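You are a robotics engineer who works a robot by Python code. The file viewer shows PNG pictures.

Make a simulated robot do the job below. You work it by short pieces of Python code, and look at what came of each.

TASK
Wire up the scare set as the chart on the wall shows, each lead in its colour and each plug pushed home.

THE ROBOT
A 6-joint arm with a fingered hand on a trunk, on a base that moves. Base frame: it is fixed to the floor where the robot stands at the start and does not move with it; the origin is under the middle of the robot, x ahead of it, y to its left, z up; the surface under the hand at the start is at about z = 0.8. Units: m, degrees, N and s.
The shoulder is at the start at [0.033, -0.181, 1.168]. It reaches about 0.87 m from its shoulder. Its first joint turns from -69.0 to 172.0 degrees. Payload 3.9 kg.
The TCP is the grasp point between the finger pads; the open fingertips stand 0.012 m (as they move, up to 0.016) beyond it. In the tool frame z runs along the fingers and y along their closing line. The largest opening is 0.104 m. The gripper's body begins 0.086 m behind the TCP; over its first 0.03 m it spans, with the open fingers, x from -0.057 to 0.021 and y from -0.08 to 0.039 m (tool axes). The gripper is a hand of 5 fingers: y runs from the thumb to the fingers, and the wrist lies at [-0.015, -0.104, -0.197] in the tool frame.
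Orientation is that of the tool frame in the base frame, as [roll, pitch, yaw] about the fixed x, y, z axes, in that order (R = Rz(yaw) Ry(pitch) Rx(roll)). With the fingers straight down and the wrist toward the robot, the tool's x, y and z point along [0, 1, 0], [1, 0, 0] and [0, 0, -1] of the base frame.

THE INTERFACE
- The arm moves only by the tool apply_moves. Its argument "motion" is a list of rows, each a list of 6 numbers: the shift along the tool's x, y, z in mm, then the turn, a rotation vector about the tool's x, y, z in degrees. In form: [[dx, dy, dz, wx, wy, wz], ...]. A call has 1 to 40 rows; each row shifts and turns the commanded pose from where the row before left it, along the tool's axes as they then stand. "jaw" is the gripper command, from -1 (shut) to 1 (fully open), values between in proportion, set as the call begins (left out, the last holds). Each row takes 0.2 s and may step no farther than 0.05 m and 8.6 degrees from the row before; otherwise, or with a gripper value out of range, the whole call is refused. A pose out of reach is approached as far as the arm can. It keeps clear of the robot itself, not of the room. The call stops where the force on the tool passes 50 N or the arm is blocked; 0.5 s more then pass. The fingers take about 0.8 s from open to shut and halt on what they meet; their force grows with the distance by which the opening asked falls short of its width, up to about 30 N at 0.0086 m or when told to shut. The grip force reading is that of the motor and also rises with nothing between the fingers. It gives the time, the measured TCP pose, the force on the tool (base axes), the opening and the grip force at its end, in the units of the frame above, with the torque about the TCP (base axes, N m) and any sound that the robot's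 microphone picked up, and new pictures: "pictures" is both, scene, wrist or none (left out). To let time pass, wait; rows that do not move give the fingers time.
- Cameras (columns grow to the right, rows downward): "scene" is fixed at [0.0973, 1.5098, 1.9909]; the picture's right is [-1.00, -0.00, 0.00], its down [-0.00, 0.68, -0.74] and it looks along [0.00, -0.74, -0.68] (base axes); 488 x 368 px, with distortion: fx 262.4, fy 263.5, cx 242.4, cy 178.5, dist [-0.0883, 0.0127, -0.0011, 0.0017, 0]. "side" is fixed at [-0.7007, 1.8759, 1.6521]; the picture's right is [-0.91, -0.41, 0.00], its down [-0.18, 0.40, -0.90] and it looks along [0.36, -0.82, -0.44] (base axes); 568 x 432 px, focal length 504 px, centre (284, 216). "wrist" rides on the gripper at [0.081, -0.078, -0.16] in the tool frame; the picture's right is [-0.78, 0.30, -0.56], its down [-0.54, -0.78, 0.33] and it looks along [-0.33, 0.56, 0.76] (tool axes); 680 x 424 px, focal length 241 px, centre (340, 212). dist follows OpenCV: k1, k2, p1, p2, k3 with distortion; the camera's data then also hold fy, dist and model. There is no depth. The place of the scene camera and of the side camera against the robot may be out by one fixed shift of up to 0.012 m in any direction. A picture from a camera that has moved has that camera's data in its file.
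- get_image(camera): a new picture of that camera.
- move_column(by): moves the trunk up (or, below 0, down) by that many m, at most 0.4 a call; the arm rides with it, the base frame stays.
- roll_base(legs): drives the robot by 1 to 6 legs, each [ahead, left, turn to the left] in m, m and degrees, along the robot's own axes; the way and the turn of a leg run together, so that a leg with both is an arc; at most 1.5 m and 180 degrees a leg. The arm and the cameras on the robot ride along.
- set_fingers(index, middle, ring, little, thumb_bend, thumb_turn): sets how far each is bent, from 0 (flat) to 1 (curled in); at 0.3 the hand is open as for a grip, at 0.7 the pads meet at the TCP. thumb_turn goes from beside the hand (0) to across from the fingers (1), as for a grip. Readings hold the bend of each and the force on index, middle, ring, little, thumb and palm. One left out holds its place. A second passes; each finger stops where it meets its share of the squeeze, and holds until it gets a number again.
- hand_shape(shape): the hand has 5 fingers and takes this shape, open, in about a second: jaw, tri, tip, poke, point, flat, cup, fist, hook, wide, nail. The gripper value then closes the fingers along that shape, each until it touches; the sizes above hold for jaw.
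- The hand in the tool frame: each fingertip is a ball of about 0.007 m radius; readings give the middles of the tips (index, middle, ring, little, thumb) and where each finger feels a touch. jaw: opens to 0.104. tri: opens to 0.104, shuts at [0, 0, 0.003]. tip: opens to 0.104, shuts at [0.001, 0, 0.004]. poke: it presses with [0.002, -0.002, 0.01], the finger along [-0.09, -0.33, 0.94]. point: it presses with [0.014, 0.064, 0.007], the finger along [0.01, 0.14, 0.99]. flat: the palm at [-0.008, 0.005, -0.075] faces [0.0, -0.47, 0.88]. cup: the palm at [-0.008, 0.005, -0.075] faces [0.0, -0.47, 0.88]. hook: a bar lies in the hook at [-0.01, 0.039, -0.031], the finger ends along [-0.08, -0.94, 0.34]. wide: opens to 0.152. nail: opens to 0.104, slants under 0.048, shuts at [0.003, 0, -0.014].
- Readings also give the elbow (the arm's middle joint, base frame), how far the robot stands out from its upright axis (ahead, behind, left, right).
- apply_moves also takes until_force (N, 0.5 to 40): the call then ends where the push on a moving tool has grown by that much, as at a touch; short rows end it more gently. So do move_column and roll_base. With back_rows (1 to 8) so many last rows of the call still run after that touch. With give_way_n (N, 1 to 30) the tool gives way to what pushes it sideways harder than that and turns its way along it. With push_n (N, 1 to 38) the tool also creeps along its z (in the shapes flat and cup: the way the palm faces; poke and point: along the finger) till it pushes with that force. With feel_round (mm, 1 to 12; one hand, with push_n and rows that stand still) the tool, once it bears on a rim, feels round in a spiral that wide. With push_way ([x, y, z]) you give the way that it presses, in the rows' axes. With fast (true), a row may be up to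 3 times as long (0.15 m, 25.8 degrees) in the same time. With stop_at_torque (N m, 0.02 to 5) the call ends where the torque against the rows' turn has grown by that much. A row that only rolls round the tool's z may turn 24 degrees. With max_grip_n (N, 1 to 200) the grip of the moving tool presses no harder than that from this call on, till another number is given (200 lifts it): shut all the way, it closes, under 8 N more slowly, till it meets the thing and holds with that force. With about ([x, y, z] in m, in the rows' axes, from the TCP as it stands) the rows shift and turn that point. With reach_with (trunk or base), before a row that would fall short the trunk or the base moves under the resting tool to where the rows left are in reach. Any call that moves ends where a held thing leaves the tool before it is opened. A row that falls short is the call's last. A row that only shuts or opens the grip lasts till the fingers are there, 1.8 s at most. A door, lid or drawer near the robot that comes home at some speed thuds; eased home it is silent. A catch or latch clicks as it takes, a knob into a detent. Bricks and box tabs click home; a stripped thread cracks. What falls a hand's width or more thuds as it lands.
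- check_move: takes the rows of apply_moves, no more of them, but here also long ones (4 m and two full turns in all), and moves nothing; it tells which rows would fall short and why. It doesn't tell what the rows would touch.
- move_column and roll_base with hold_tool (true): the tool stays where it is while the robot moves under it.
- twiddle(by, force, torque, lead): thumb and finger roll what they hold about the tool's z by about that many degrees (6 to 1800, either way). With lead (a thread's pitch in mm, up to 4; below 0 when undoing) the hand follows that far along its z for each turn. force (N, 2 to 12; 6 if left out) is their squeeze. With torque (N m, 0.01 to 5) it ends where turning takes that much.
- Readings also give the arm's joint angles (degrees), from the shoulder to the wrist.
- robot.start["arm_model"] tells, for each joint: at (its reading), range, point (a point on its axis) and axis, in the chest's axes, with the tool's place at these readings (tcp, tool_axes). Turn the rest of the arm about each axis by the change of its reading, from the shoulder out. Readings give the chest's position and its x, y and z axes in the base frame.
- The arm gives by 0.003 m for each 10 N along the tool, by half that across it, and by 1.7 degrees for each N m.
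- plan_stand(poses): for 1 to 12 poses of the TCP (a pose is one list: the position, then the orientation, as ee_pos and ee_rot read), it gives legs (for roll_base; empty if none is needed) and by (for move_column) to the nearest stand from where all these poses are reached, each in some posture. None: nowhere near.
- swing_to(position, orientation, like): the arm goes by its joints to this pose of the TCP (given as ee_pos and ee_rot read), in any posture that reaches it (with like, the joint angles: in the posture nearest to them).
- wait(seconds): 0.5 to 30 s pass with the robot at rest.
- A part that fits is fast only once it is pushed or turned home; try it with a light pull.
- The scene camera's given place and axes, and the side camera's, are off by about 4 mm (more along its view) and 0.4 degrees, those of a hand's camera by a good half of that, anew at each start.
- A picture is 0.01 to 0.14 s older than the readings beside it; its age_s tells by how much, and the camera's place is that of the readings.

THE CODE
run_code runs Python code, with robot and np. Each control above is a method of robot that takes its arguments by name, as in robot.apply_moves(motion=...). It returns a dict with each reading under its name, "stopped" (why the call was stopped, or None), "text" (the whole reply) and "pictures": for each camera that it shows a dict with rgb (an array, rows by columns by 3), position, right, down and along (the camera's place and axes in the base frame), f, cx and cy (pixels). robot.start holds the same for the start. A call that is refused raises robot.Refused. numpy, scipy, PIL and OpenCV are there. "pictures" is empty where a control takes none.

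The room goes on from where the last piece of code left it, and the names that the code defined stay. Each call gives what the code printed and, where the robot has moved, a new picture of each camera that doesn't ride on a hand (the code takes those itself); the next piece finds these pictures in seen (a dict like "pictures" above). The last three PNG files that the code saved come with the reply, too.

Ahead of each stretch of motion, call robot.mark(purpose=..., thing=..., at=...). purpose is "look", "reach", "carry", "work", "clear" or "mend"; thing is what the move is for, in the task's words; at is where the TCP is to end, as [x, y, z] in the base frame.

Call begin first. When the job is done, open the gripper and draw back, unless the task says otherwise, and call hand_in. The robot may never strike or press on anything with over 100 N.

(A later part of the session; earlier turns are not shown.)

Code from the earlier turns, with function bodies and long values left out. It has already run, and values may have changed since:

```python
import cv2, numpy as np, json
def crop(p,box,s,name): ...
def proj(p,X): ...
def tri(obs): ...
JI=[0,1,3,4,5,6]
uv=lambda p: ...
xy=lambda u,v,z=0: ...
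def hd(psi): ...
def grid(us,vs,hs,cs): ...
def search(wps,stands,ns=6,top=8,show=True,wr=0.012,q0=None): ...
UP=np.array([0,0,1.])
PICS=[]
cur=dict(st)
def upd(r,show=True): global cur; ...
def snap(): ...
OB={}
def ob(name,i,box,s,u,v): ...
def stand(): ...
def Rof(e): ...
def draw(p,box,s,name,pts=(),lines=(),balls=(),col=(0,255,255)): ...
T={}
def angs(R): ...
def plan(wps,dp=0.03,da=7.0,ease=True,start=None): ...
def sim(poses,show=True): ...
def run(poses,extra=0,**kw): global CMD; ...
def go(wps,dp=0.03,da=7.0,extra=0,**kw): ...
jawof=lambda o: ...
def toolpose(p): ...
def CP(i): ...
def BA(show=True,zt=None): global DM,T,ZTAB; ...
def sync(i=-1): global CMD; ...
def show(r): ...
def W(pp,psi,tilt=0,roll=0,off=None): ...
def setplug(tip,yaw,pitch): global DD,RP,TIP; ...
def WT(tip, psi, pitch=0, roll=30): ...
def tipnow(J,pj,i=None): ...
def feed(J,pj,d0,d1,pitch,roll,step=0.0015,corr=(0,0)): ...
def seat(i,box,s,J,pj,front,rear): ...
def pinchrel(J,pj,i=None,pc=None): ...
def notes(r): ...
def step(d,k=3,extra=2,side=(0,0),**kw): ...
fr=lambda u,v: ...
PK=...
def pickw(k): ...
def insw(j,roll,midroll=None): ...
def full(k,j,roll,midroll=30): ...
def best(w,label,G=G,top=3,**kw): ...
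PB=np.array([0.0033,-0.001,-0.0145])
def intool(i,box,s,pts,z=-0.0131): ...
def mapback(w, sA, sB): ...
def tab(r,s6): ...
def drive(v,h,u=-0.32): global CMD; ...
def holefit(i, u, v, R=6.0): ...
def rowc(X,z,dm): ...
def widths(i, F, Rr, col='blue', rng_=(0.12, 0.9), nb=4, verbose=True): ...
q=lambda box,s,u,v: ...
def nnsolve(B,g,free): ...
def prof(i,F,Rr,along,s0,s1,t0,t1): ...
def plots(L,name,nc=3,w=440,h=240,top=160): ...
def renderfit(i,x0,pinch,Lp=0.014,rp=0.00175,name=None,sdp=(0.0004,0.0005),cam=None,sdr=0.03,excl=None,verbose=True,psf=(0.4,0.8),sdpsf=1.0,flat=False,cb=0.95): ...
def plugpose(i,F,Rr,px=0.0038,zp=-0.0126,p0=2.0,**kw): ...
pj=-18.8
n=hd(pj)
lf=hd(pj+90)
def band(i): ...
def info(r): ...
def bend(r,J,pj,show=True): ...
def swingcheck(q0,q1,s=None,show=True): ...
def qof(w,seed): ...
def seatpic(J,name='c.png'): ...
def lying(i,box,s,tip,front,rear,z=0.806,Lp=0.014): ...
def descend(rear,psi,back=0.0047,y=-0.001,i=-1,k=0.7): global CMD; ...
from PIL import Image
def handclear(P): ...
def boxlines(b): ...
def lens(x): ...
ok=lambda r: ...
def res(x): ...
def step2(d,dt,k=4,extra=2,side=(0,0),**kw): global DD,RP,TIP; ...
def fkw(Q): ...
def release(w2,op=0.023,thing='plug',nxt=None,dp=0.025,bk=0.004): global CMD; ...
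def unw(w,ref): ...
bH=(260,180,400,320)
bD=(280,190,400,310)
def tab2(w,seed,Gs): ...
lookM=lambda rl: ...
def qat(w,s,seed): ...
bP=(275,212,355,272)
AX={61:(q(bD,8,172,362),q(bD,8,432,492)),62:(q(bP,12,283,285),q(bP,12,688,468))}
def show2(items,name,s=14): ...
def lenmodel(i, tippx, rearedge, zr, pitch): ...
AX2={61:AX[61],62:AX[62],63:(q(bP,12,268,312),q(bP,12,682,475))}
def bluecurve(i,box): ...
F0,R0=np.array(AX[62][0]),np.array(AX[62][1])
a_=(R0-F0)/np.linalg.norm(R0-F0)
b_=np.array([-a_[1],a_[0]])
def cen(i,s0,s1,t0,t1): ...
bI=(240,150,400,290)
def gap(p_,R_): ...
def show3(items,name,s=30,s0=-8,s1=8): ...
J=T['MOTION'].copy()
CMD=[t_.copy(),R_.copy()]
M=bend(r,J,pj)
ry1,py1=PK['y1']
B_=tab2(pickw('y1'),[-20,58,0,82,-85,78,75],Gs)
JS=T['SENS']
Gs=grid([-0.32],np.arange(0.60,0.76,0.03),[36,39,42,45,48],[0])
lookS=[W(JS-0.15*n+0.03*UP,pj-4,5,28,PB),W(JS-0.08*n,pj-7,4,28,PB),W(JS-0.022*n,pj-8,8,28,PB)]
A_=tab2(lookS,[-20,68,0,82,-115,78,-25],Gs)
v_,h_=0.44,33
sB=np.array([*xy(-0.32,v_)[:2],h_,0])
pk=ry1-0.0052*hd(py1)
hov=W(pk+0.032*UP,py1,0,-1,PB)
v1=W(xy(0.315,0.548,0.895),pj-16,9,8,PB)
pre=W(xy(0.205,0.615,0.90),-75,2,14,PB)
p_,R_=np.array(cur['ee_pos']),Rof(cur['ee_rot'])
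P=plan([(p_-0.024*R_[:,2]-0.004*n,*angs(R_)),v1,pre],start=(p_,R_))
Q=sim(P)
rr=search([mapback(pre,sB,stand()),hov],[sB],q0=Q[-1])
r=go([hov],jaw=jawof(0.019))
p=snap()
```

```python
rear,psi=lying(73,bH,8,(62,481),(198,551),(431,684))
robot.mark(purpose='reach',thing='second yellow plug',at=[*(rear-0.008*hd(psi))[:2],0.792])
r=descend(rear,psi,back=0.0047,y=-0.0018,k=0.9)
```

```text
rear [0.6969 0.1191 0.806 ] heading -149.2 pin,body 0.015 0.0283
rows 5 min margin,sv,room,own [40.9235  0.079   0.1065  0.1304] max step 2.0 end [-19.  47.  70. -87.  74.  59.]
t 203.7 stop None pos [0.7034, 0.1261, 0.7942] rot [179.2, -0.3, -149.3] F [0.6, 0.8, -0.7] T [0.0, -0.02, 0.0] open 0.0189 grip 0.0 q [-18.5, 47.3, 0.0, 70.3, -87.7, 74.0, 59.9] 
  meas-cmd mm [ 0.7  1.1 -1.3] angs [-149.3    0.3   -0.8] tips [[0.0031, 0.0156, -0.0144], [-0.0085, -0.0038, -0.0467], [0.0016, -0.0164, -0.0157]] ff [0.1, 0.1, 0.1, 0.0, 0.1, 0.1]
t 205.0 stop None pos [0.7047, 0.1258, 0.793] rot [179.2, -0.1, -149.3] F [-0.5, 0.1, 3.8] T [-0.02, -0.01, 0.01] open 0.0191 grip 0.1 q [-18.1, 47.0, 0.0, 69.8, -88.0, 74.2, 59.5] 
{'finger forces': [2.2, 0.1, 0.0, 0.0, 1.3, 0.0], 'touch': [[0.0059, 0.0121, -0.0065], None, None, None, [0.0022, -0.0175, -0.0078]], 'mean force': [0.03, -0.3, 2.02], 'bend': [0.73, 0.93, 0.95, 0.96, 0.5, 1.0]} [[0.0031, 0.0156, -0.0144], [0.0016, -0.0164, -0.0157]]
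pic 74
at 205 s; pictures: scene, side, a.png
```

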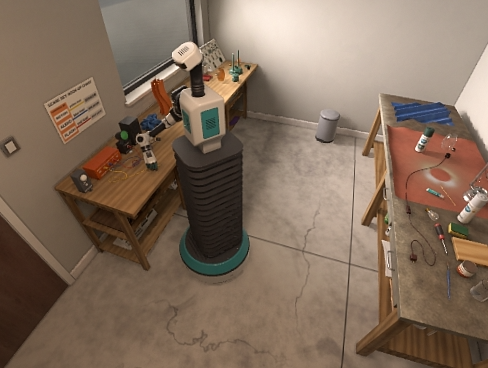

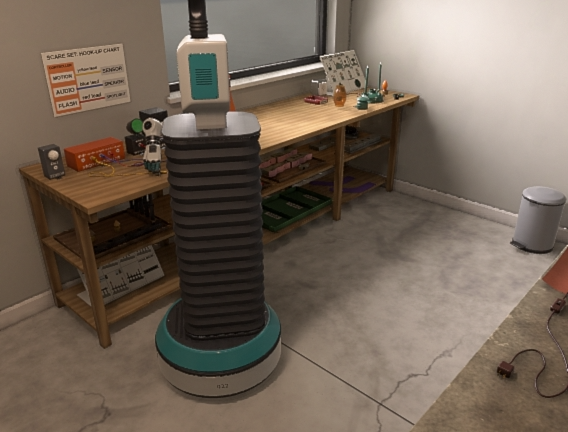

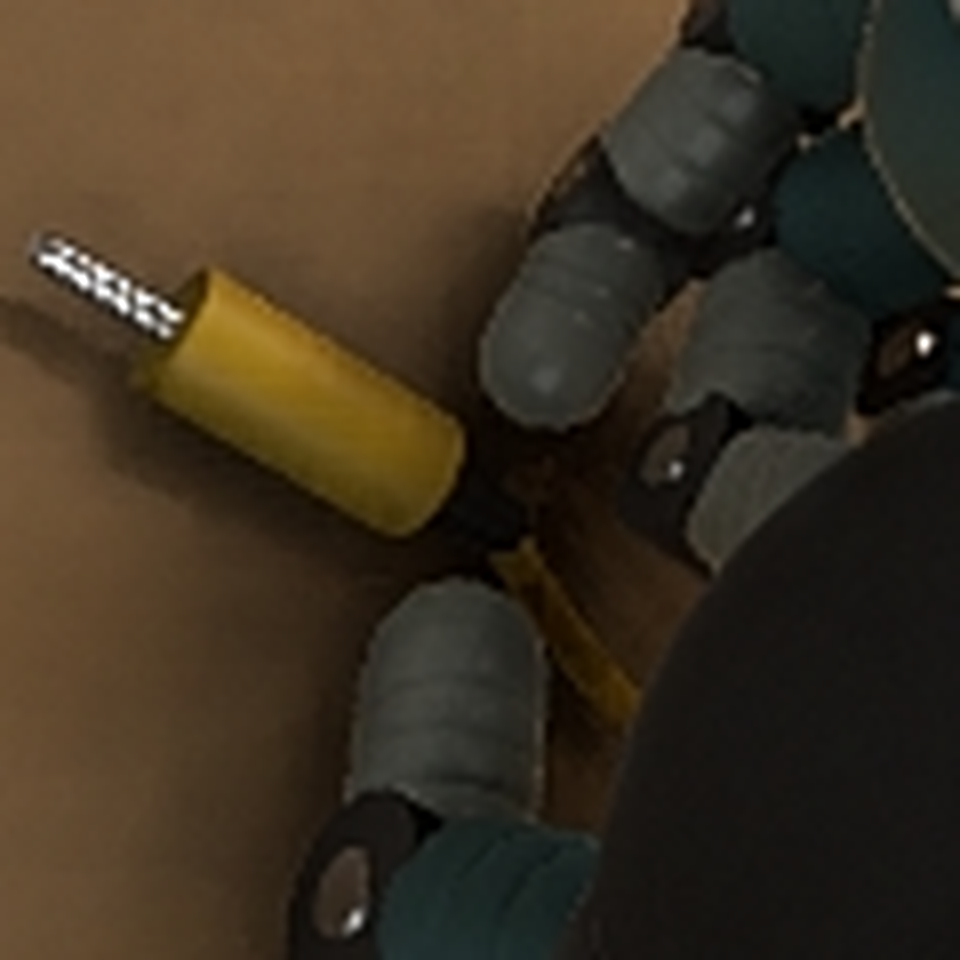

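```python
rr_,d_=intool(74,bD,8,[(27,238),(176,327),(427,478)])
dx,dy=rr_[0]*1e3-8.0,rr_[1]*1e3+1.8;print(dx,dy)
r=upd(robot.apply_moves(motion=[[float(np.clip(dx,-2.5,2.5)),float(np.clip(dy,-2.5,2.5)),0,0,0,0]]+[[0]*6]*5,push_n=3,jaw=-1,max_grip_n=6.5));show(r);notes(r)
p=snap();crop(p,bD,8,'a.png')
CMD=[toolpose(p)[0]-0.001*UP,CMD[1]]
J=T['SENS'].copy();p0=CMD[0].copy();a0=angs(CMD[1]);lift=[(p0+0.008*k*UP,CMD[1]) for k in(1,2,3)]
v_,h_=0.66,44
sB=np.array([*xy(-0.32,v_)[:2],h_,0]);lookB=W(J-0.15*n+0.03*UP,pj-4,5,28,PB)
for pre in[W(xy(0.16,0.375,0.885),-105,0,15,PB),W(xy(0.19,0.39,0.885),-80,0,24,PB),W(xy(0.22,0.39,0.89),-60,2,28,PB),mapback(lookB,stand(),sB)]:
    P=lift+plan([(p0+0.045*UP+0.004*n,a0[0]+4,0,0),pre],start=lift[-1]);Q=sim(P);post=mapback(pre,sB,stand());print(uv(pre[0]),pre[1],uv(post[0]),post[1])
    if Q is not None:rr=search([post,lookB,W(J-0.08*n,pj-7,4,28,PB),W(J-0.022*n,pj-8,8,28,PB)],[sB],q0=Q[-1])
```

```text
rear in tool [ 10.7  -2.2 -13.1] yaw -0.6 [np.float64(0.0149), np.float64(0.0274)]
2.699184362836318 -0.40950707670009145
t 206.7 stop None pos [0.7035, 0.1255, 0.7926] rot [179.2, -0.2, -149.3] F [0.4, -0.2, 3.1] T [0.0, 0.03, 0.01] open 0.0027 grip 6.2 q [-18.7, 47.2, 0.0, 70.0, -87.6, 73.9, 59.5] 
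{'finger forces': [6.6, 0.1, 0.0, 0.1, 4.3, 0.0], 'touch': [[0.0049, 0.0033, -0.0118], None, None, None, [0.0032, -0.0064, -0.014]], 'mean force': [-0.2, 0.85, 2.87], 'bend': [0.76, 0.96, 0.98, 0.99, 0.5, 1.0]} [[0.0046, 0.0052, -0.015], [0.0023, -0.0121, -0.0162]]
pic 75
rows 11 min margin,sv,room,own [22.2565  0.0739  0.1107  0.1315] max step 4.3 end [ -11.   55.   85. -109.   93.   43.]
[0.1626 0.3785] -105 [0.1636 0.6949] -94.0
1.17 uv [-0.32  0.66] [44.  0.] [ -11   55   85 -109   93   43] [  18   49   45 -143   78  -46] [17.531  0.067  0.048  0.135]
rows 15 min margin,sv,room,own [18.9992  0.0755  0.1107  0.1315] max step 5.2 end [  -9.   54.   89. -121.   93.   22.]
[0.1928 0.3953] -80 [0.1901 0.7171] -69.0
1.33 uv [-0.32  0.66] [44.  0.] [  -9   54   89 -121   93   22] [  18   49   45 -143   78  -46] [20.539  0.067  0.048  0.135]
rows 18 min margin,sv,room,own [16.2661  0.0756  0.1107  0.1315] max step 5.7 end [  -9.   56.   89. -125.   90.    3.]
[0.2219 0.3963] -60 [0.2184 0.7237] -49.0
1.33 uv [-0.32  0.66] [44.  0.] [  -9   56   89 -125   90    3] [  18   49   45 -143   78  -46] [20.539  0.067  0.048  0.135]
rows 21 min margin,sv,room,own [13.6817  0.0762  0.1075  0.1315] max step 6.9 end [  -9.   58.   83. -129.   84.  -25.]
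[0.2608 0.3794] -33.8 [0.2598 0.7145] -22.799999999999997
1.33 uv [-0.32  0.66] [44.  0.] [  -9   58   83 -129   84  -25] [  18   49   45 -143   78  -46] [20.539  0.067  0.048  0.135]
at 207 s; pictures: scene, side, a.png
```

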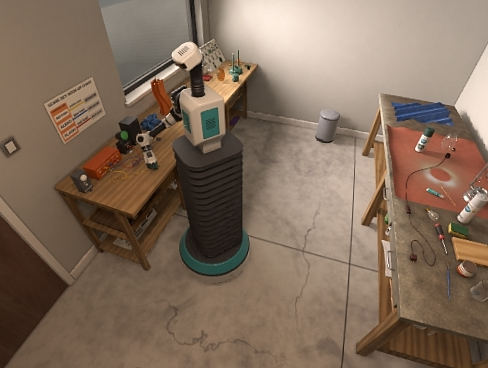

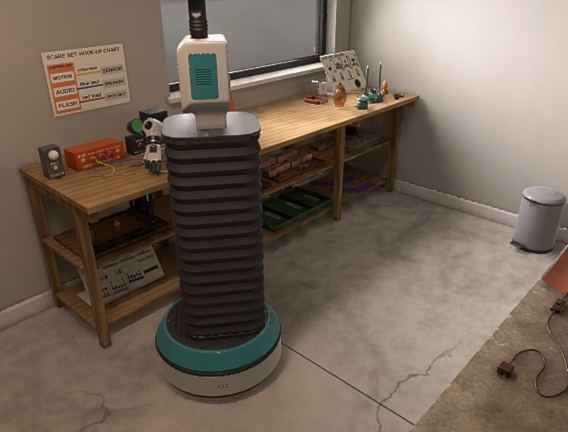

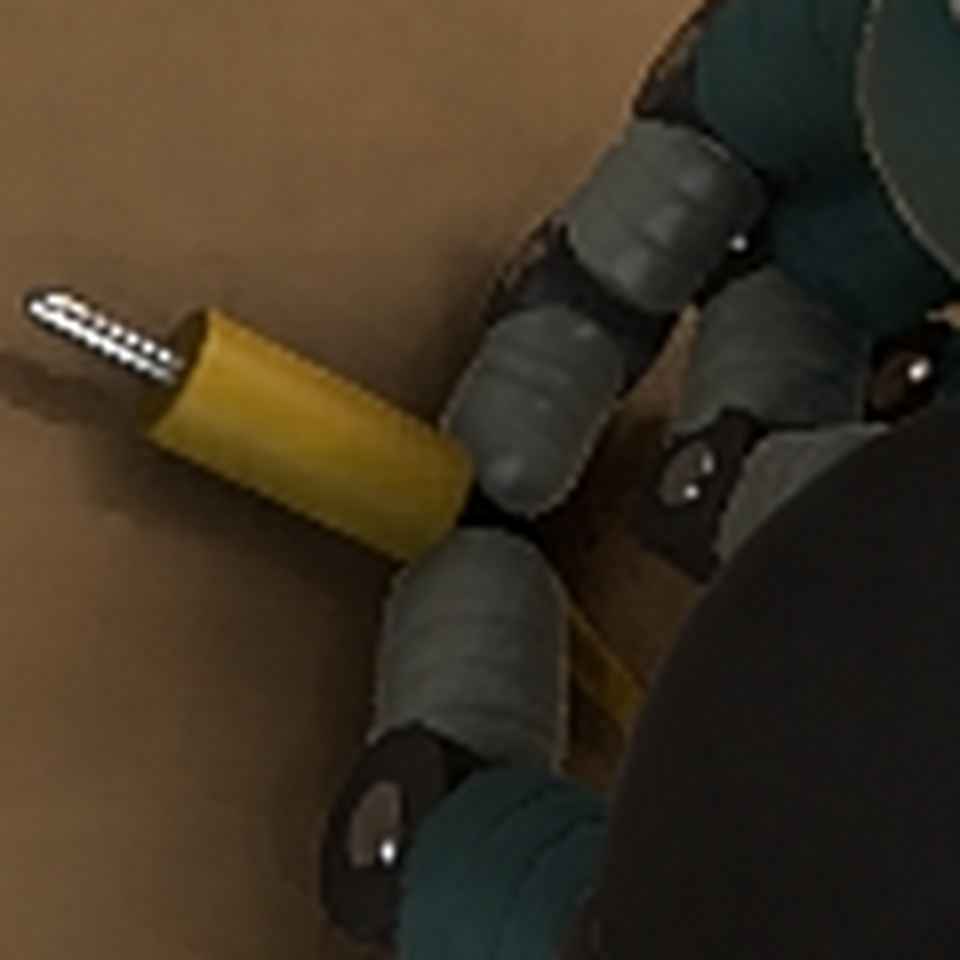

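```python
pre=W(xy(0.185,0.39,0.885),-80,0,24,PB)
robot.mark(purpose='carry',thing='second yellow plug',at=lookB[0].tolist())
r=run(lift);notes(r)
if ok(r):
    r=go([(p0+0.045*UP+0.004*n,a0[0]+4,0,0),pre]);notes(r);show(r)
    if ok(r):
        r=drive(v_,h_);show(r)
        if ok(r):r=go([lookB]);notes(r);show(r)
p=snap();crop(p,bP,12,'a.png');Image.fromarray(p['rgb']).resize((1360,848),Image.LANCZOS).save('b.png');print(proj(CP(-1),J))
AX[75]=AX[76]=AX[62];show2([(i,AX[i]) for i in(75,76)],'c.png')
```

```text
t 207.8 stop None pos [0.7009, 0.125, 0.8158] rot [179.2, -0.1, -149.3] F [0.5, -0.6, 1.0] T [-0.02, 0.02, -0.04] open 0.0023 grip 3.1 q [-22.1, 51.1, 0.0, 75.3, -84.1, 72.3, 62.5] 
  meas-cmd mm [-2.  -1.1  0.1] angs [-149.3    0.1   -0.8] tips [[0.0038, 0.0052, -0.0138], [-0.0084, -0.0038, -0.0538], [0.0021, -0.0117, -0.0151]] ff [2.7, 0.1, 0.1, 0.0, 2.6, 0.1]
rows 12 min margin,sv,room,own [19.1235  0.0755  0.1159  0.1401] max step 5.1 end [  -9.   54.   90. -121.   93.   23.]
t 210.9 stop None pos [0.7821, 0.1197, 0.8713] rot [-156.2, -0.2, -79.9] F [0.3, 0.6, -0.5] T [0.01, 0.01, -0.01] open 0.0022 grip 3.0 q [-9.7, 54.4, 0.0, 90.3, -120.8, 92.7, 22.9] 
  meas-cmd mm [-0.  -0.4 -0. ] angs [-79.8   0.2  23.8] tips [[0.0038, 0.0052, -0.0138], [-0.0084, -0.0038, -0.0538], [0.0021, -0.0117, -0.0151]] ff [2.6, 0.0, 0.1, 0.0, 2.4, 0.0]
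{'finger forces': [2.6, 0.0, 0.1, 0.0, 2.4, 0.0], 'touch': [[0.0049, -0.0002, -0.0129], None, None, None, [0.003, -0.0063, -0.0131]], 'mean force': None, 'bend': [0.76, 0.97, 0.99, 1.0, 0.5, 1.0]} [[0.0038, 0.0052, -0.0138], [0.0021, -0.0117, -0.0151]]
t 213.2 stop None pos [0.8806, 0.4229, 0.8721] rot [-156.3, -0.3, -69.2] F [0.8, 0.1, -1.1] T [0.0, 0.03, 0.02] open 0.0022 grip 3.0 q [-9.6, 54.3, 0.0, 90.4, -120.9, 92.8, 23.1] 
  stand [-0.3205  0.6607] 43.7 meas-cmd [-0.  -0.6  0.8] ff [2.6, 0.1, 0.0, 0.0, 2.4, 0.0]
{'finger forces': [2.6, 0.1, 0.0, 0.0, 2.4, 0.0], 'touch': [[0.0043, -0.0005, -0.013], None, None, None, [0.0029, -0.006, -0.0127]], 'mean force': None, 'bend': [0.76, 0.97, 0.99, 1.0, 0.5, 1.0]} [[0.0038, 0.0052, -0.0138], [0.0021, -0.0117, -0.0151]]
rows 8 min margin,sv,room,own [22.1995  0.0798  0.1623  0.1428] max step 7.0 end [  -8.   58.   83. -129.   84.  -25.]
t 215.3 stop None pos [0.9514, 0.3988, 0.8672] rot [-152.2, -4.5, -25.2] F [0.2, 0.5, -0.7] T [-0.05, -0.02, -0.04] open 0.0022 grip 2.8 q [-8.5, 58.2, 0.0, 83.8, -129.2, 84.7, -24.7] 
  meas-cmd mm [-0.3 -1.1  0.5] angs [-22.8   5.1  27.7] tips [[0.0038, 0.0052, -0.0138], [-0.0084, -0.0038, -0.0538], [0.0021, -0.0117, -0.0151]] ff [2.6, 0.0, 0.0, 0.0, 2.3, 0.0]
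{'finger forces': [2.6, 0.0, 0.0, 0.0, 2.3, 0.0], 'touch': [[0.0039, 0.0, -0.0129], None, None, None, [0.0038, -0.0062, -0.0133]], 'mean force': None, 'bend': [0.76, 0.97, 0.99, 1.0, 0.5, 1.0]} [[0.0038, 0.0052, -0.0138], [0.0021, -0.0117, -0.0151]]
pic 76
[141.7484 159.93  ]
at 215 s; pictures: scene, side, a.png, b.png, c.png
```

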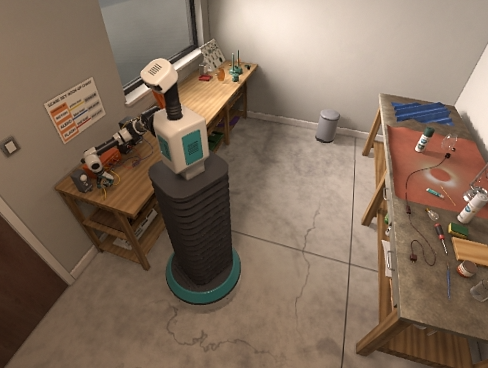

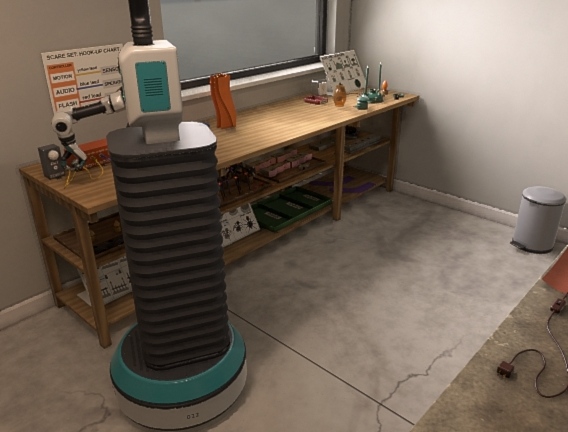

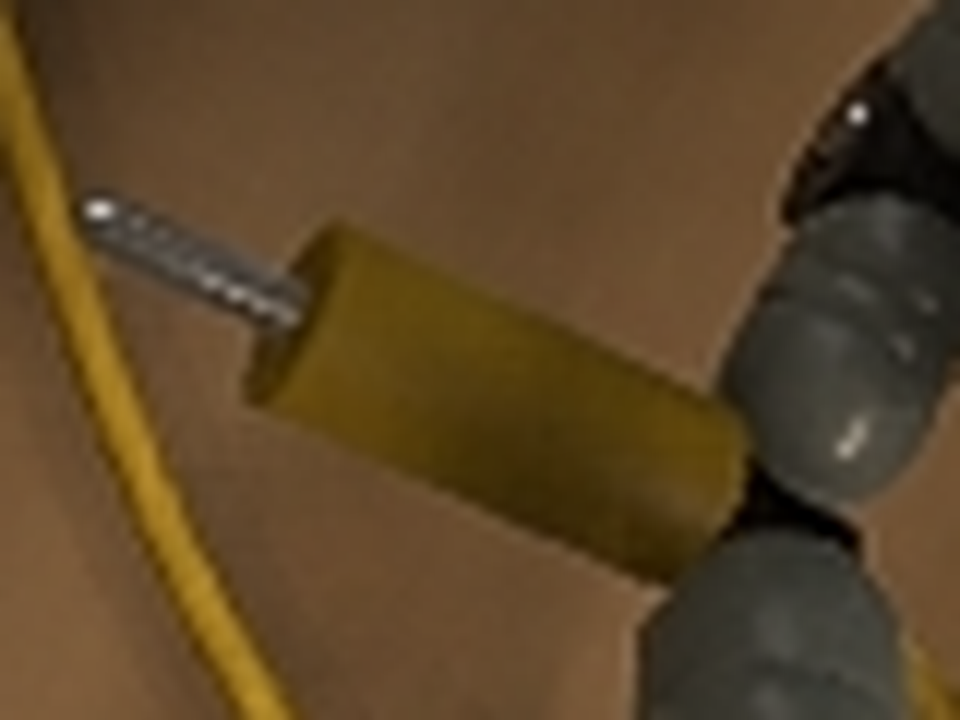

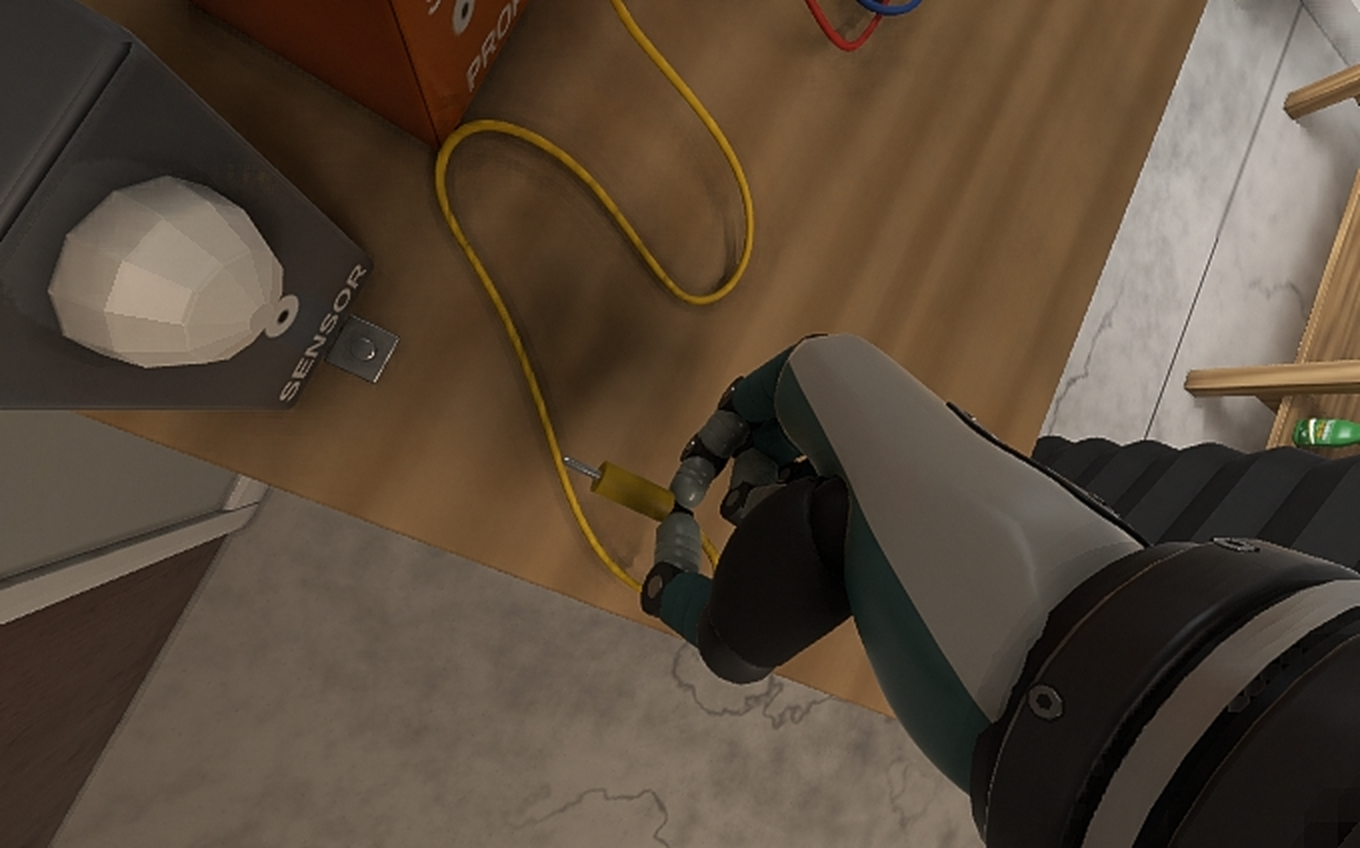

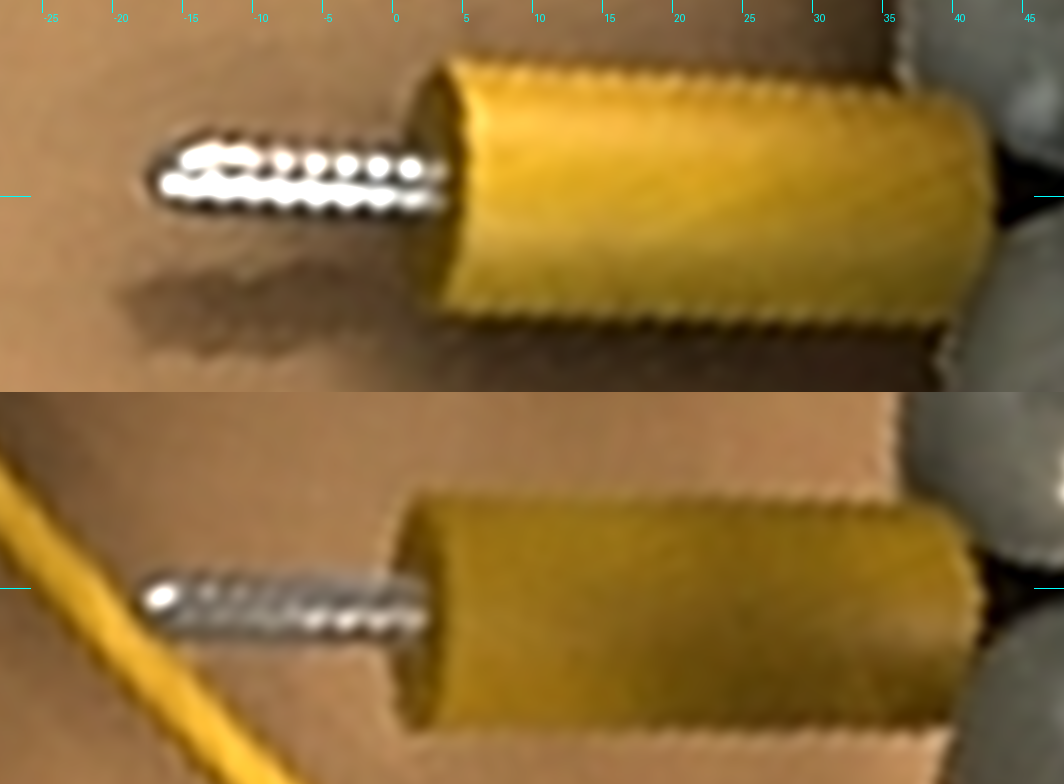

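```python
for k in('SENS','STEP'):
    u0,v0=proj(CP(76),T[k]);print(k,u0,v0)
    if v0>8:u,v,_=holefit(76,u0,v0);OB[k].append((76,u,v));print(k,u-u0,v-v0)
bS=(120,140,210,200);crop(PICS[76],bS,12,'a.png');crop(PICS[51],(225,160,280,205),18,'b.png')
X=tri([(CP(51),316,98.5),(CP(43),378,11)])[0];print('pole',uv(X),X[2],proj(CP(76),X))
for p0_ in(0,3,6):
    A,d,x=plugpose(76,q(bP,12,292,315),q(bP,12,705,497),p0=p0_,zp=-0.0127,sdr=0.15,psf=(0.42,0.6),sdpsf=0.3)
for zr in(-0.0132,-0.014):
    for pt in(0,):print(75,zr,pt,lenmodel(75,(-17.6,-1.7),(43.0,1.0),zr,pt))
for zr in(-0.0122,-0.013):
    for pt in(0,2,4,6):print(76,zr,pt,lenmodel(76,(-18.2,0.9),(42.2,2.3),zr,pt))
AX2[75]=(F0+2.9*a_-0.6*b_,R0+1.0*b_);AX2[76]=(F0+1.6*a_+1.6*b_,R0+2.2*b_);show3([(i,AX2[i]) for i in(75,76,62)],'c.png',s=28)
```

```text
SENS 141.74837971121863 159.92997548554254
SENS -0.11512499423753297 -1.509306531854719
STEP 232.9536794578925 6.551601589000342
pole [0.3909 0.7077] 0.907372367640146 [129.4143 160.0822]
76 front x 36.9 yaw -5.2 pitch 3.2 pinch -3.9 -12.6 r 5.78 psf 0.44 0.53 L 14.0 | sd pitch 0.2 tip [ 50.8  -8.2 -10. ] rms 1.0
76 front x 36.9 yaw -5.3 pitch 3.1 pinch -3.8 -12.4 r 5.78 psf 0.44 0.53 L 14.0 | sd pitch 0.2 tip [50.8 -8.1 -9.8] rms 1.0
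76 front x 36.8 yaw -5.1 pitch 3.4 pinch -3.8 -12.3 r 5.79 psf 0.44 0.52 L 14.0 | sd pitch 0.2 tip [50.7 -8.  -9.6] rms 1.0
75 -0.0132 0 (np.float64(-18.56), np.float64(5.3), np.float64(4.8), array([ 51.5,  -7.3, -13.2]), array([ 9.6, -4.1, -4.3]))
75 -0.014 0 (np.float64(-18.94), np.float64(5.3), np.float64(4.5), array([ 51.9,  -7.7, -14. ]), array([10. , -4.5, -4.3]))
76 -0.0122 0 (np.float64(-19.3), np.float64(5.3), np.float64(4.0), array([ 51.7,  -8.7, -12.2]), array([ 9.9, -4.7, -5.5]))
76 -0.0122 2 (np.float64(-19.42), np.float64(4.6), np.float64(3.6), array([ 51.5,  -8.1, -10.7]), array([ 9.6, -4.7, -4.6]))
76 -0.0122 4 (np.float64(-19.45), np.float64(4.0), np.float64(3.2), array([51.2, -7.4, -9.3]), array([ 9.4, -4.7, -3.7]))
76 -0.0122 6 (np.float64(-19.38), np.float64(3.3), np.float64(2.9), array([50.9, -6.7, -7.8]), array([ 9.2, -4.7, -2.8]))
76 -0.013 0 (np.float64(-19.68), np.float64(5.3), np.float64(3.8), array([ 52.1,  -9.1, -13. ]), array([10.3, -5.1, -5.5]))
76 -0.013 2 (np.float64(-19.8), np.float64(4.7), np.float64(3.3), array([ 51.9,  -8.5, -11.5]), array([10. , -5.1, -4.6]))
76 -0.013 4 (np.float64(-19.82), np.float64(4.0), np.float64(2.9), array([ 51.6,  -7.8, -10.1]), array([ 9.8, -5.1, -3.7]))
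76 -0.013 6 (np.float64(-19.74), np.float64(3.3), np.float64(2.6), array([51.3, -7.1, -8.6]), array([ 9.6, -5.1, -2.8]))
at 215 s; pictures: a.png, b.png, c.png
```

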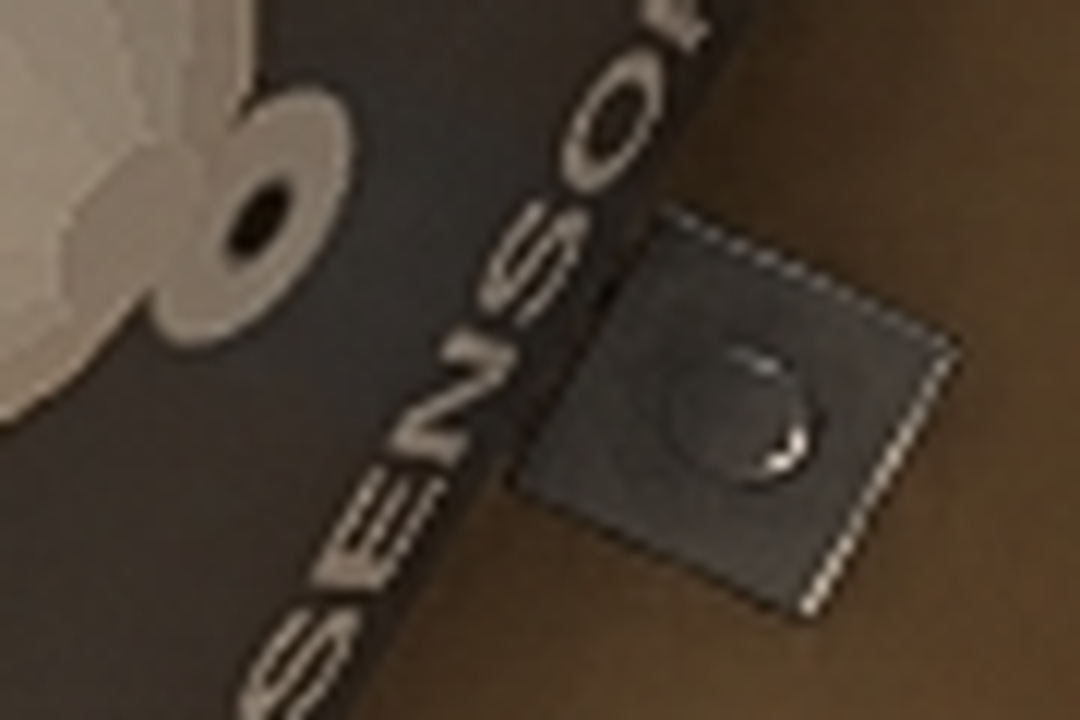

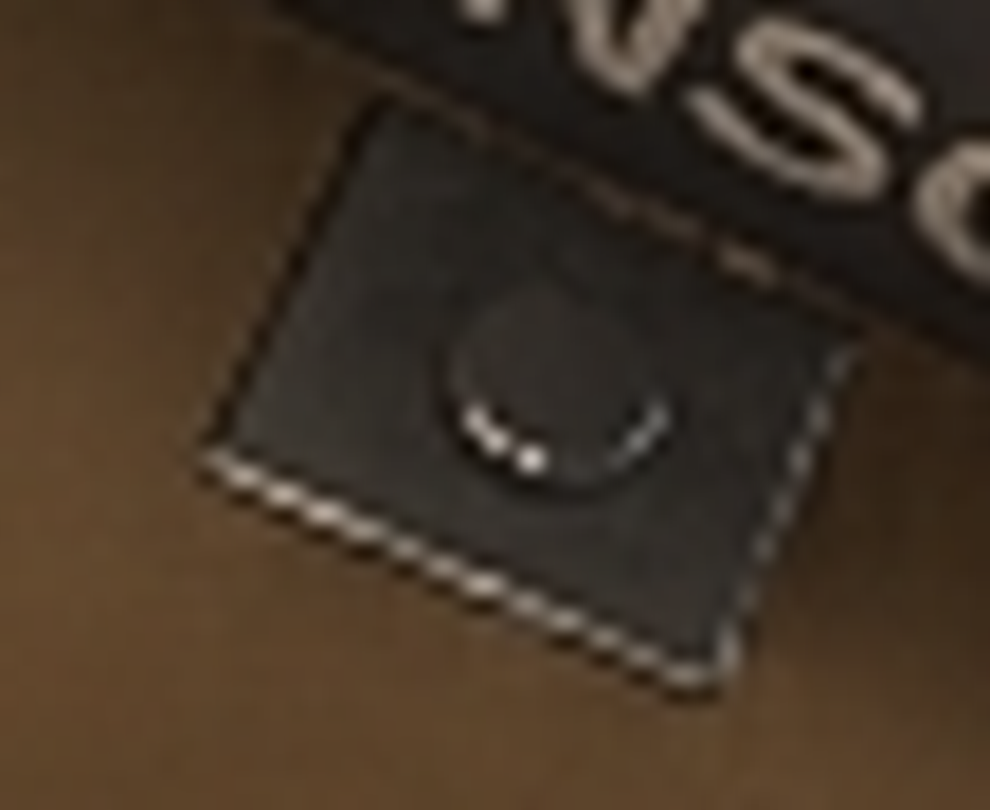

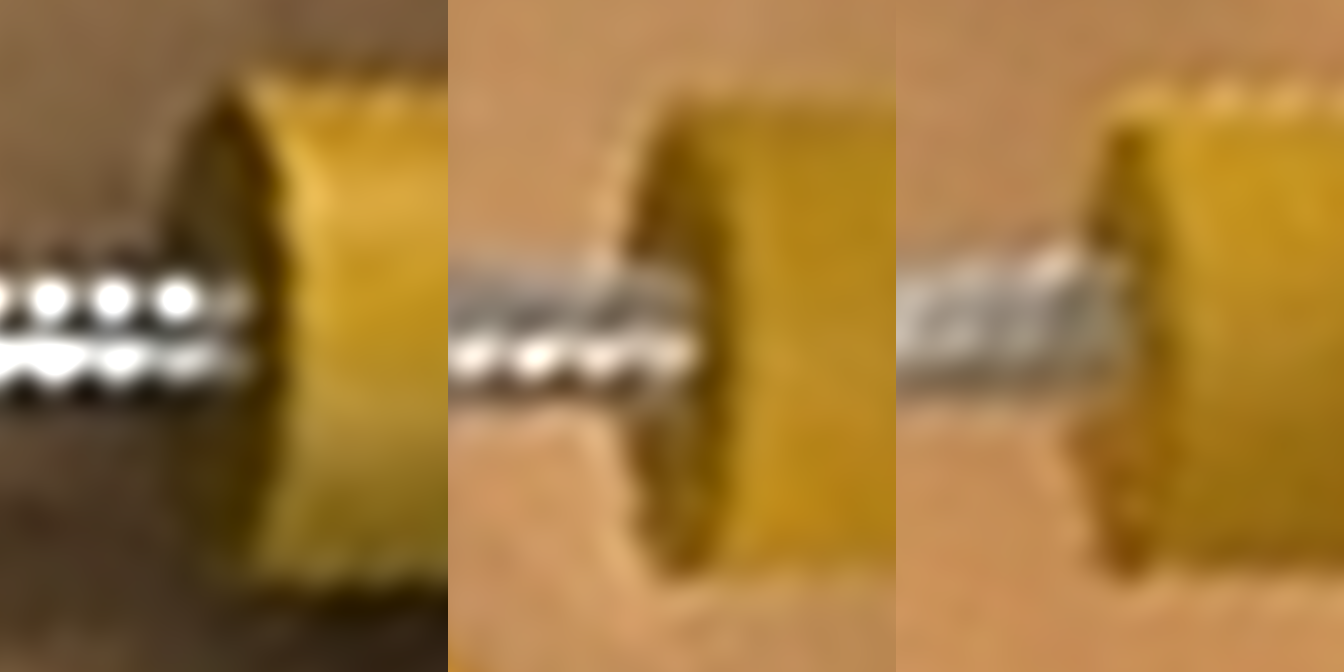

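```python
b51=(225,160,280,205)
ob('snA',76,bS,12,964,345);ob('snB',76,bS,12,815,622);ob('snA',51,b51,18,718,692);ob('snB',51,b51,18,200,463)
u,v,_=holefit(76,231.5,8.9);print(u,v);crop(PICS[76],(215,0,250,25),24,'c.png')
BA(show=['SENS','snA','snB'],zt=(0.7999,0.0005));print((PICS[76]['pose'][0]-toolpose(PICS[76])[0])*1e3)
J=T['SENS'].copy();setplug((50.9,-8.0,-9.8),-5.0,3.1);roll=25
sync(76)
w=WT(J-0.025*n,pj,0,roll);print(w)
robot.mark(purpose='carry',thing='second yellow plug',at=WT(J+0.014*n,pj,0,roll)[0].tolist())
wm=WT(J-0.058*n+0.009*UP,pj,1,roll+1)
r=go([wm,w],dp=0.018);notes(r);show(r)
p=snap();tipnow(J,pj,-1);crop(p,bP,12,'a.png');Image.fromarray(p['rgb']).resize((1360,848),Image.LANCZOS).save('b.png');print(proj(CP(-1),J),[proj(CP(-1),T[k]) for k in('snA','snB')])
AX[77]=AX[62];show2([(i,AX[i]) for i in(76,77)],'c.png')
```

```text
232.50089525514773 5.286034019695613
cost 44.6 n 199 mount mm [ 0.1 -1.4  2.5] deg [-0.11  0.12 -0.03] sd [0.4 0.4 0.5] table 0.8 0.4
SENS [1.0931 0.345  0.8501] [0.5 0.3 0.7] [(40, 0.0, -0.1), (1, 0.1, -0.0), (41, 0.0, -0.2), (51, -0.0, -0.1), (76, 0.1, 0.0)]
snA [1.069  0.3408 0.8023] [0.7 0.5 1.8] [(76, -0.1, 0.1), (51, 0.1, 0.1)]
snB [1.0763 0.3629 0.8021] [0.8 0.4 1.9] [(76, -0.1, 0.1), (51, 0.1, 0.1)]
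[-0.0119  0.4386 -0.0716]
(array([1.022 , 0.3714, 0.8372]), np.float64(-24.311875290562607), np.float64(0.7617614415490653), np.float64(25.033229531678863))
rows 6 min margin,sv,room,own [25.2813  0.0766  0.0739  0.1365] max step 6.0 end [  11.   50.   55. -139.   86.  -47.]
t 217.1 stop None pos [1.0219, 0.3734, 0.8371] rot [-155.0, -0.7, -24.4] F [0.1, 0.7, -0.2] T [0.02, 0.0, 0.03] open 0.0013 grip 3.5 q [10.2, 50.7, 0.0, 56.0, -138.5, 85.8, -46.6] 
  meas-cmd mm [-0.1  2.  -0.1] angs [-24.1   0.8  25. ] tips [[0.0044, 0.0045, -0.0132], [-0.0084, -0.0038, -0.0538], [0.0021, -0.0117, -0.0151]] ff [2.8, 0.1, 0.0, 0.0, 2.6, 0.1]
{'finger forces': [2.8, 0.1, 0.0, 0.0, 2.6, 0.1], 'touch': [[0.0032, 0.0001, -0.0126], None, None, None, [0.0028, -0.0058, -0.0127]], 'mean force': None, 'bend': [0.76, 0.98, 0.99, 1.0, 0.5, 1.0]} [[0.0044, 0.0045, -0.0132], [0.0021, -0.0117, -0.0151]]
pic 77
  tip vs jack: depth -26.1 left 1.2 up -0.4 | axis yaw 0.2 pitch 0.0 | F along -0.1 left 0.7 up -0.2
[243.9535 209.7888] [array([274.8585, 208.0825]), array([262.1224, 233.093 ])]
at 217 s; pictures: scene, side, a.png, b.png, c.png
```

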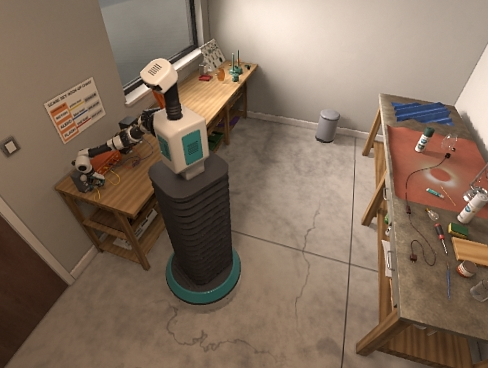

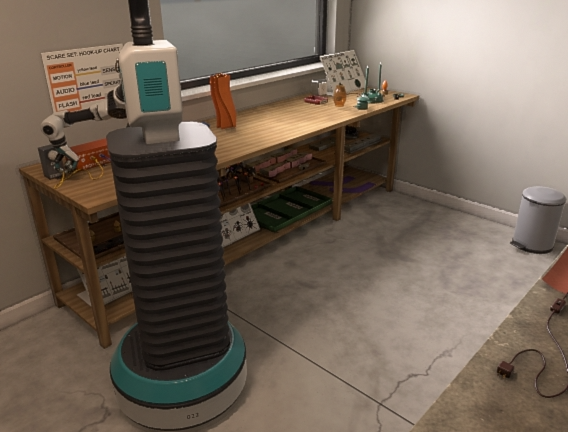

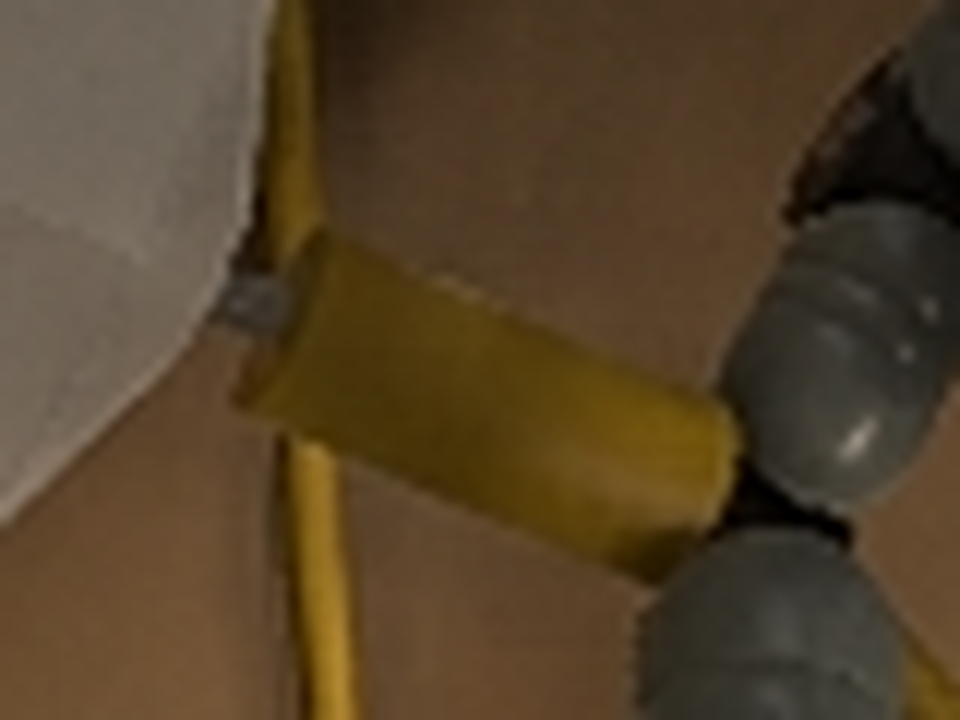

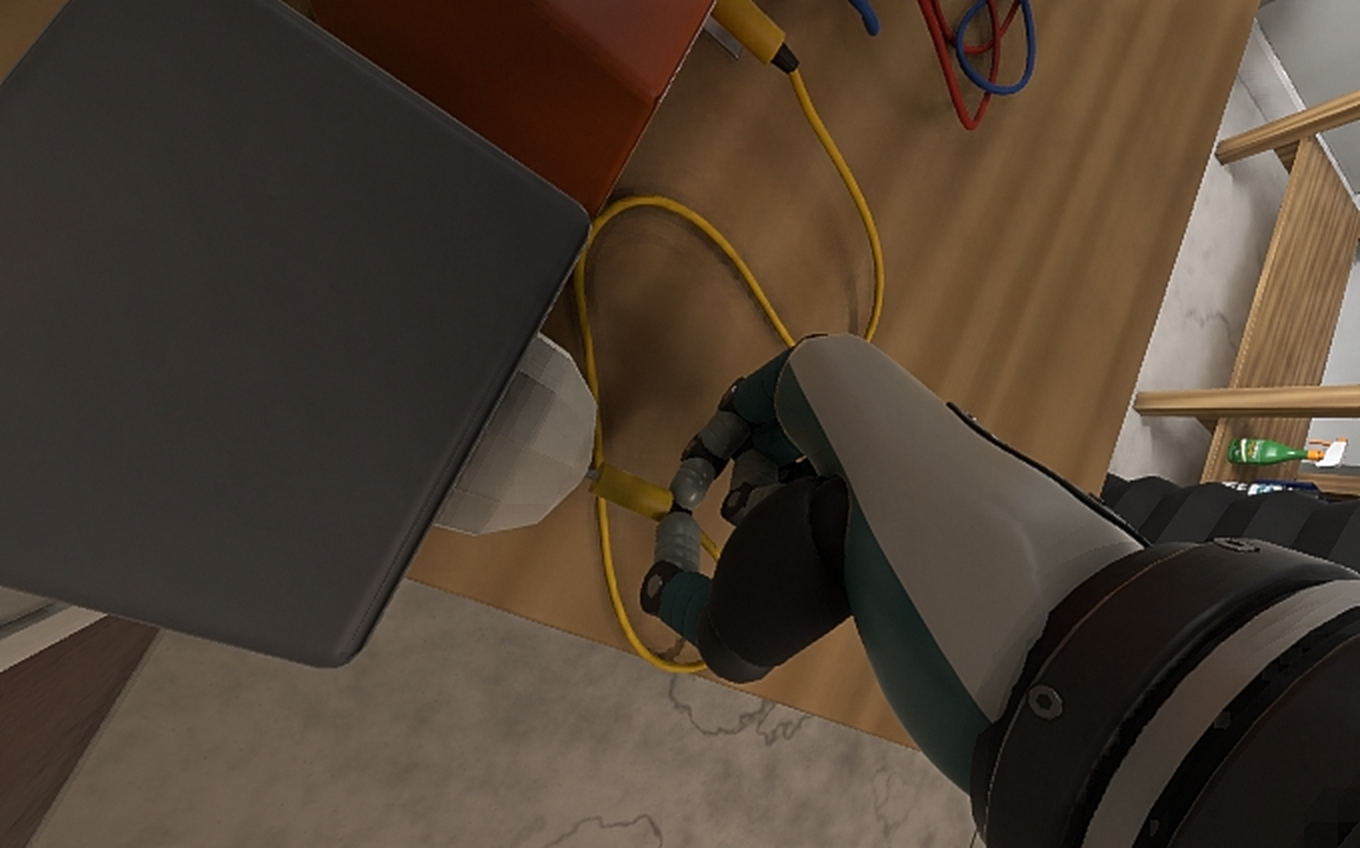

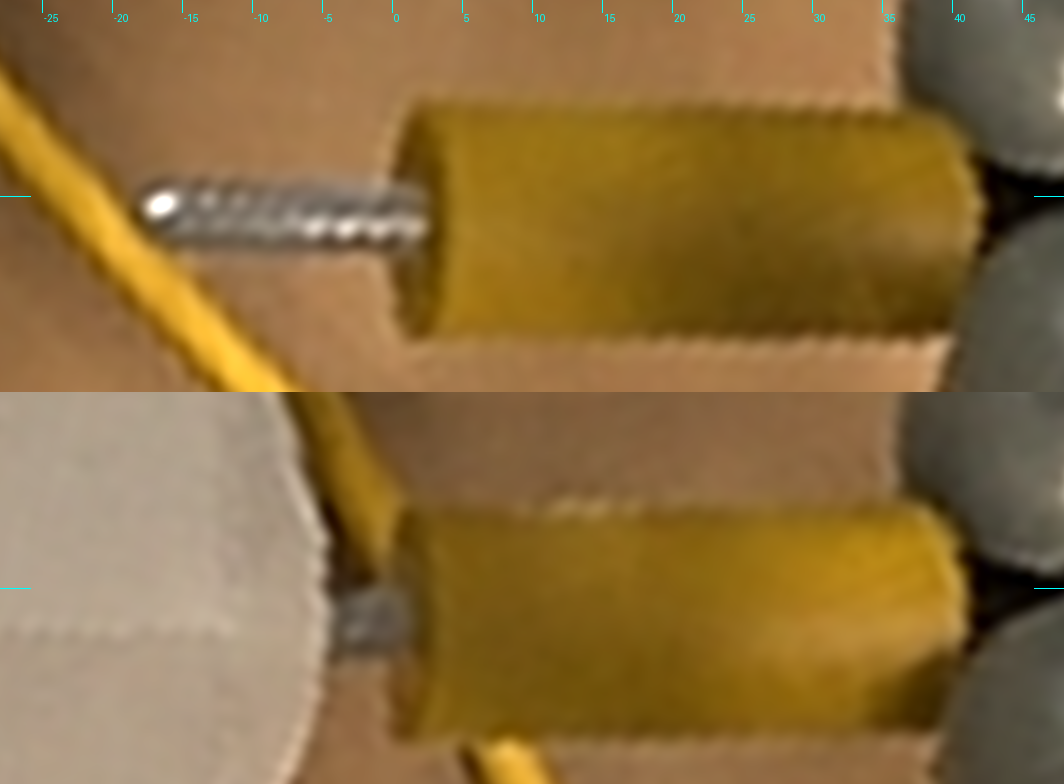

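```python
setplug((51.4,-8.9,-9.0),-5.7,3.9);tipnow(J,pj,77)
t_,R_=toolpose(PICS[77]);CMD=[CMD[0]+0.7*(t_-CMD[0]),R_.copy()]
robot.mark(purpose='work',thing='yellow plug into the sensor',at=WT(J+0.014*n,pj,0.5,roll)[0].tolist())
P=plan([WT(J-0.008*n,pj,0.5,roll)],dp=0.006,ease=False)+feed(J,pj,-0.008,0.007,0.5,roll);assert sim(P) is not None
r=run(P,until_force=2);notes(r);show(r);tipnow(J,pj);bend(r,J,pj)
p=snap();tipnow(J,pj,-1);Image.fromarray(p['rgb']).resize((1360,848),Image.LANCZOS).save('b.png')
```

```text
tip vs jack: depth -25.4 left 2.3 up -0.8 | axis yaw 1.2 pitch -0.4 | F along -0.1 left 0.7 up -0.2
rows 13 min margin,sv,room,own [20.9057  0.065   0.0529  0.1343] max step 2.4 end [  18.   49.   45. -143.   83.  -52.]
t 219.9 stop stopped in row 11: the force on the tool changed by as much as was asked; the commanded pose now lies on the row's line, as far along as the tool got pos [1.0482, 0.3628, 0.8351] rot [-154.8, -1.3, -25.7] F [-0.6, -0.4, -0.3] T [0.0, 0.0, -0.02] open 0.0003 grip 4.1 q [16.2, 49.8, 0.0, 47.4, -141.7, 83.8, -50.6] 
  meas-cmd mm [-3.7  1.9 -1.6] angs [-25.1   1.4  25.2] tips [[0.0044, 0.0045, -0.0132], [-0.0088, -0.002, -0.0551], [0.0021, -0.0117, -0.0151]] ff [3.7, 0.0, 0.0, 0.0, 3.3, 0.1]
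  NOTE ["stopped in row 11: the force on the tool changed by as much as was asked; the commanded pose now lies on the row's line, as far along as the tool got"]
{'finger forces': [3.7, 0.0, 0.0, 0.0, 3.3, 0.1], 'touch': [[0.0036, 0.0002, -0.012], None, None, None, [0.0032, -0.0058, -0.0133]], 'mean force': None, 'bend': [0.76, 0.98, 0.99, 1.0, 0.5, 1.0]} [[0.0044, 0.0045, -0.0132], [0.0021, -0.0117, -0.0151]]
  tip vs jack: depth 3.0 left 0.5 up -1.9 | axis yaw -0.1 pitch 0.2 | F along -0.4 left -0.6 up -0.3
  F along -0.4 left -0.6 up -0.3 | moment at the hole: about left -0.009 about up 0.012
pic 78
  tip vs jack: depth 1.7 left -0.6 up -1.7 | axis yaw -0.1 pitch 0.2 | F along -0.4 left -0.6 up -0.3
at 220 s; pictures: scene, side, b.png
```

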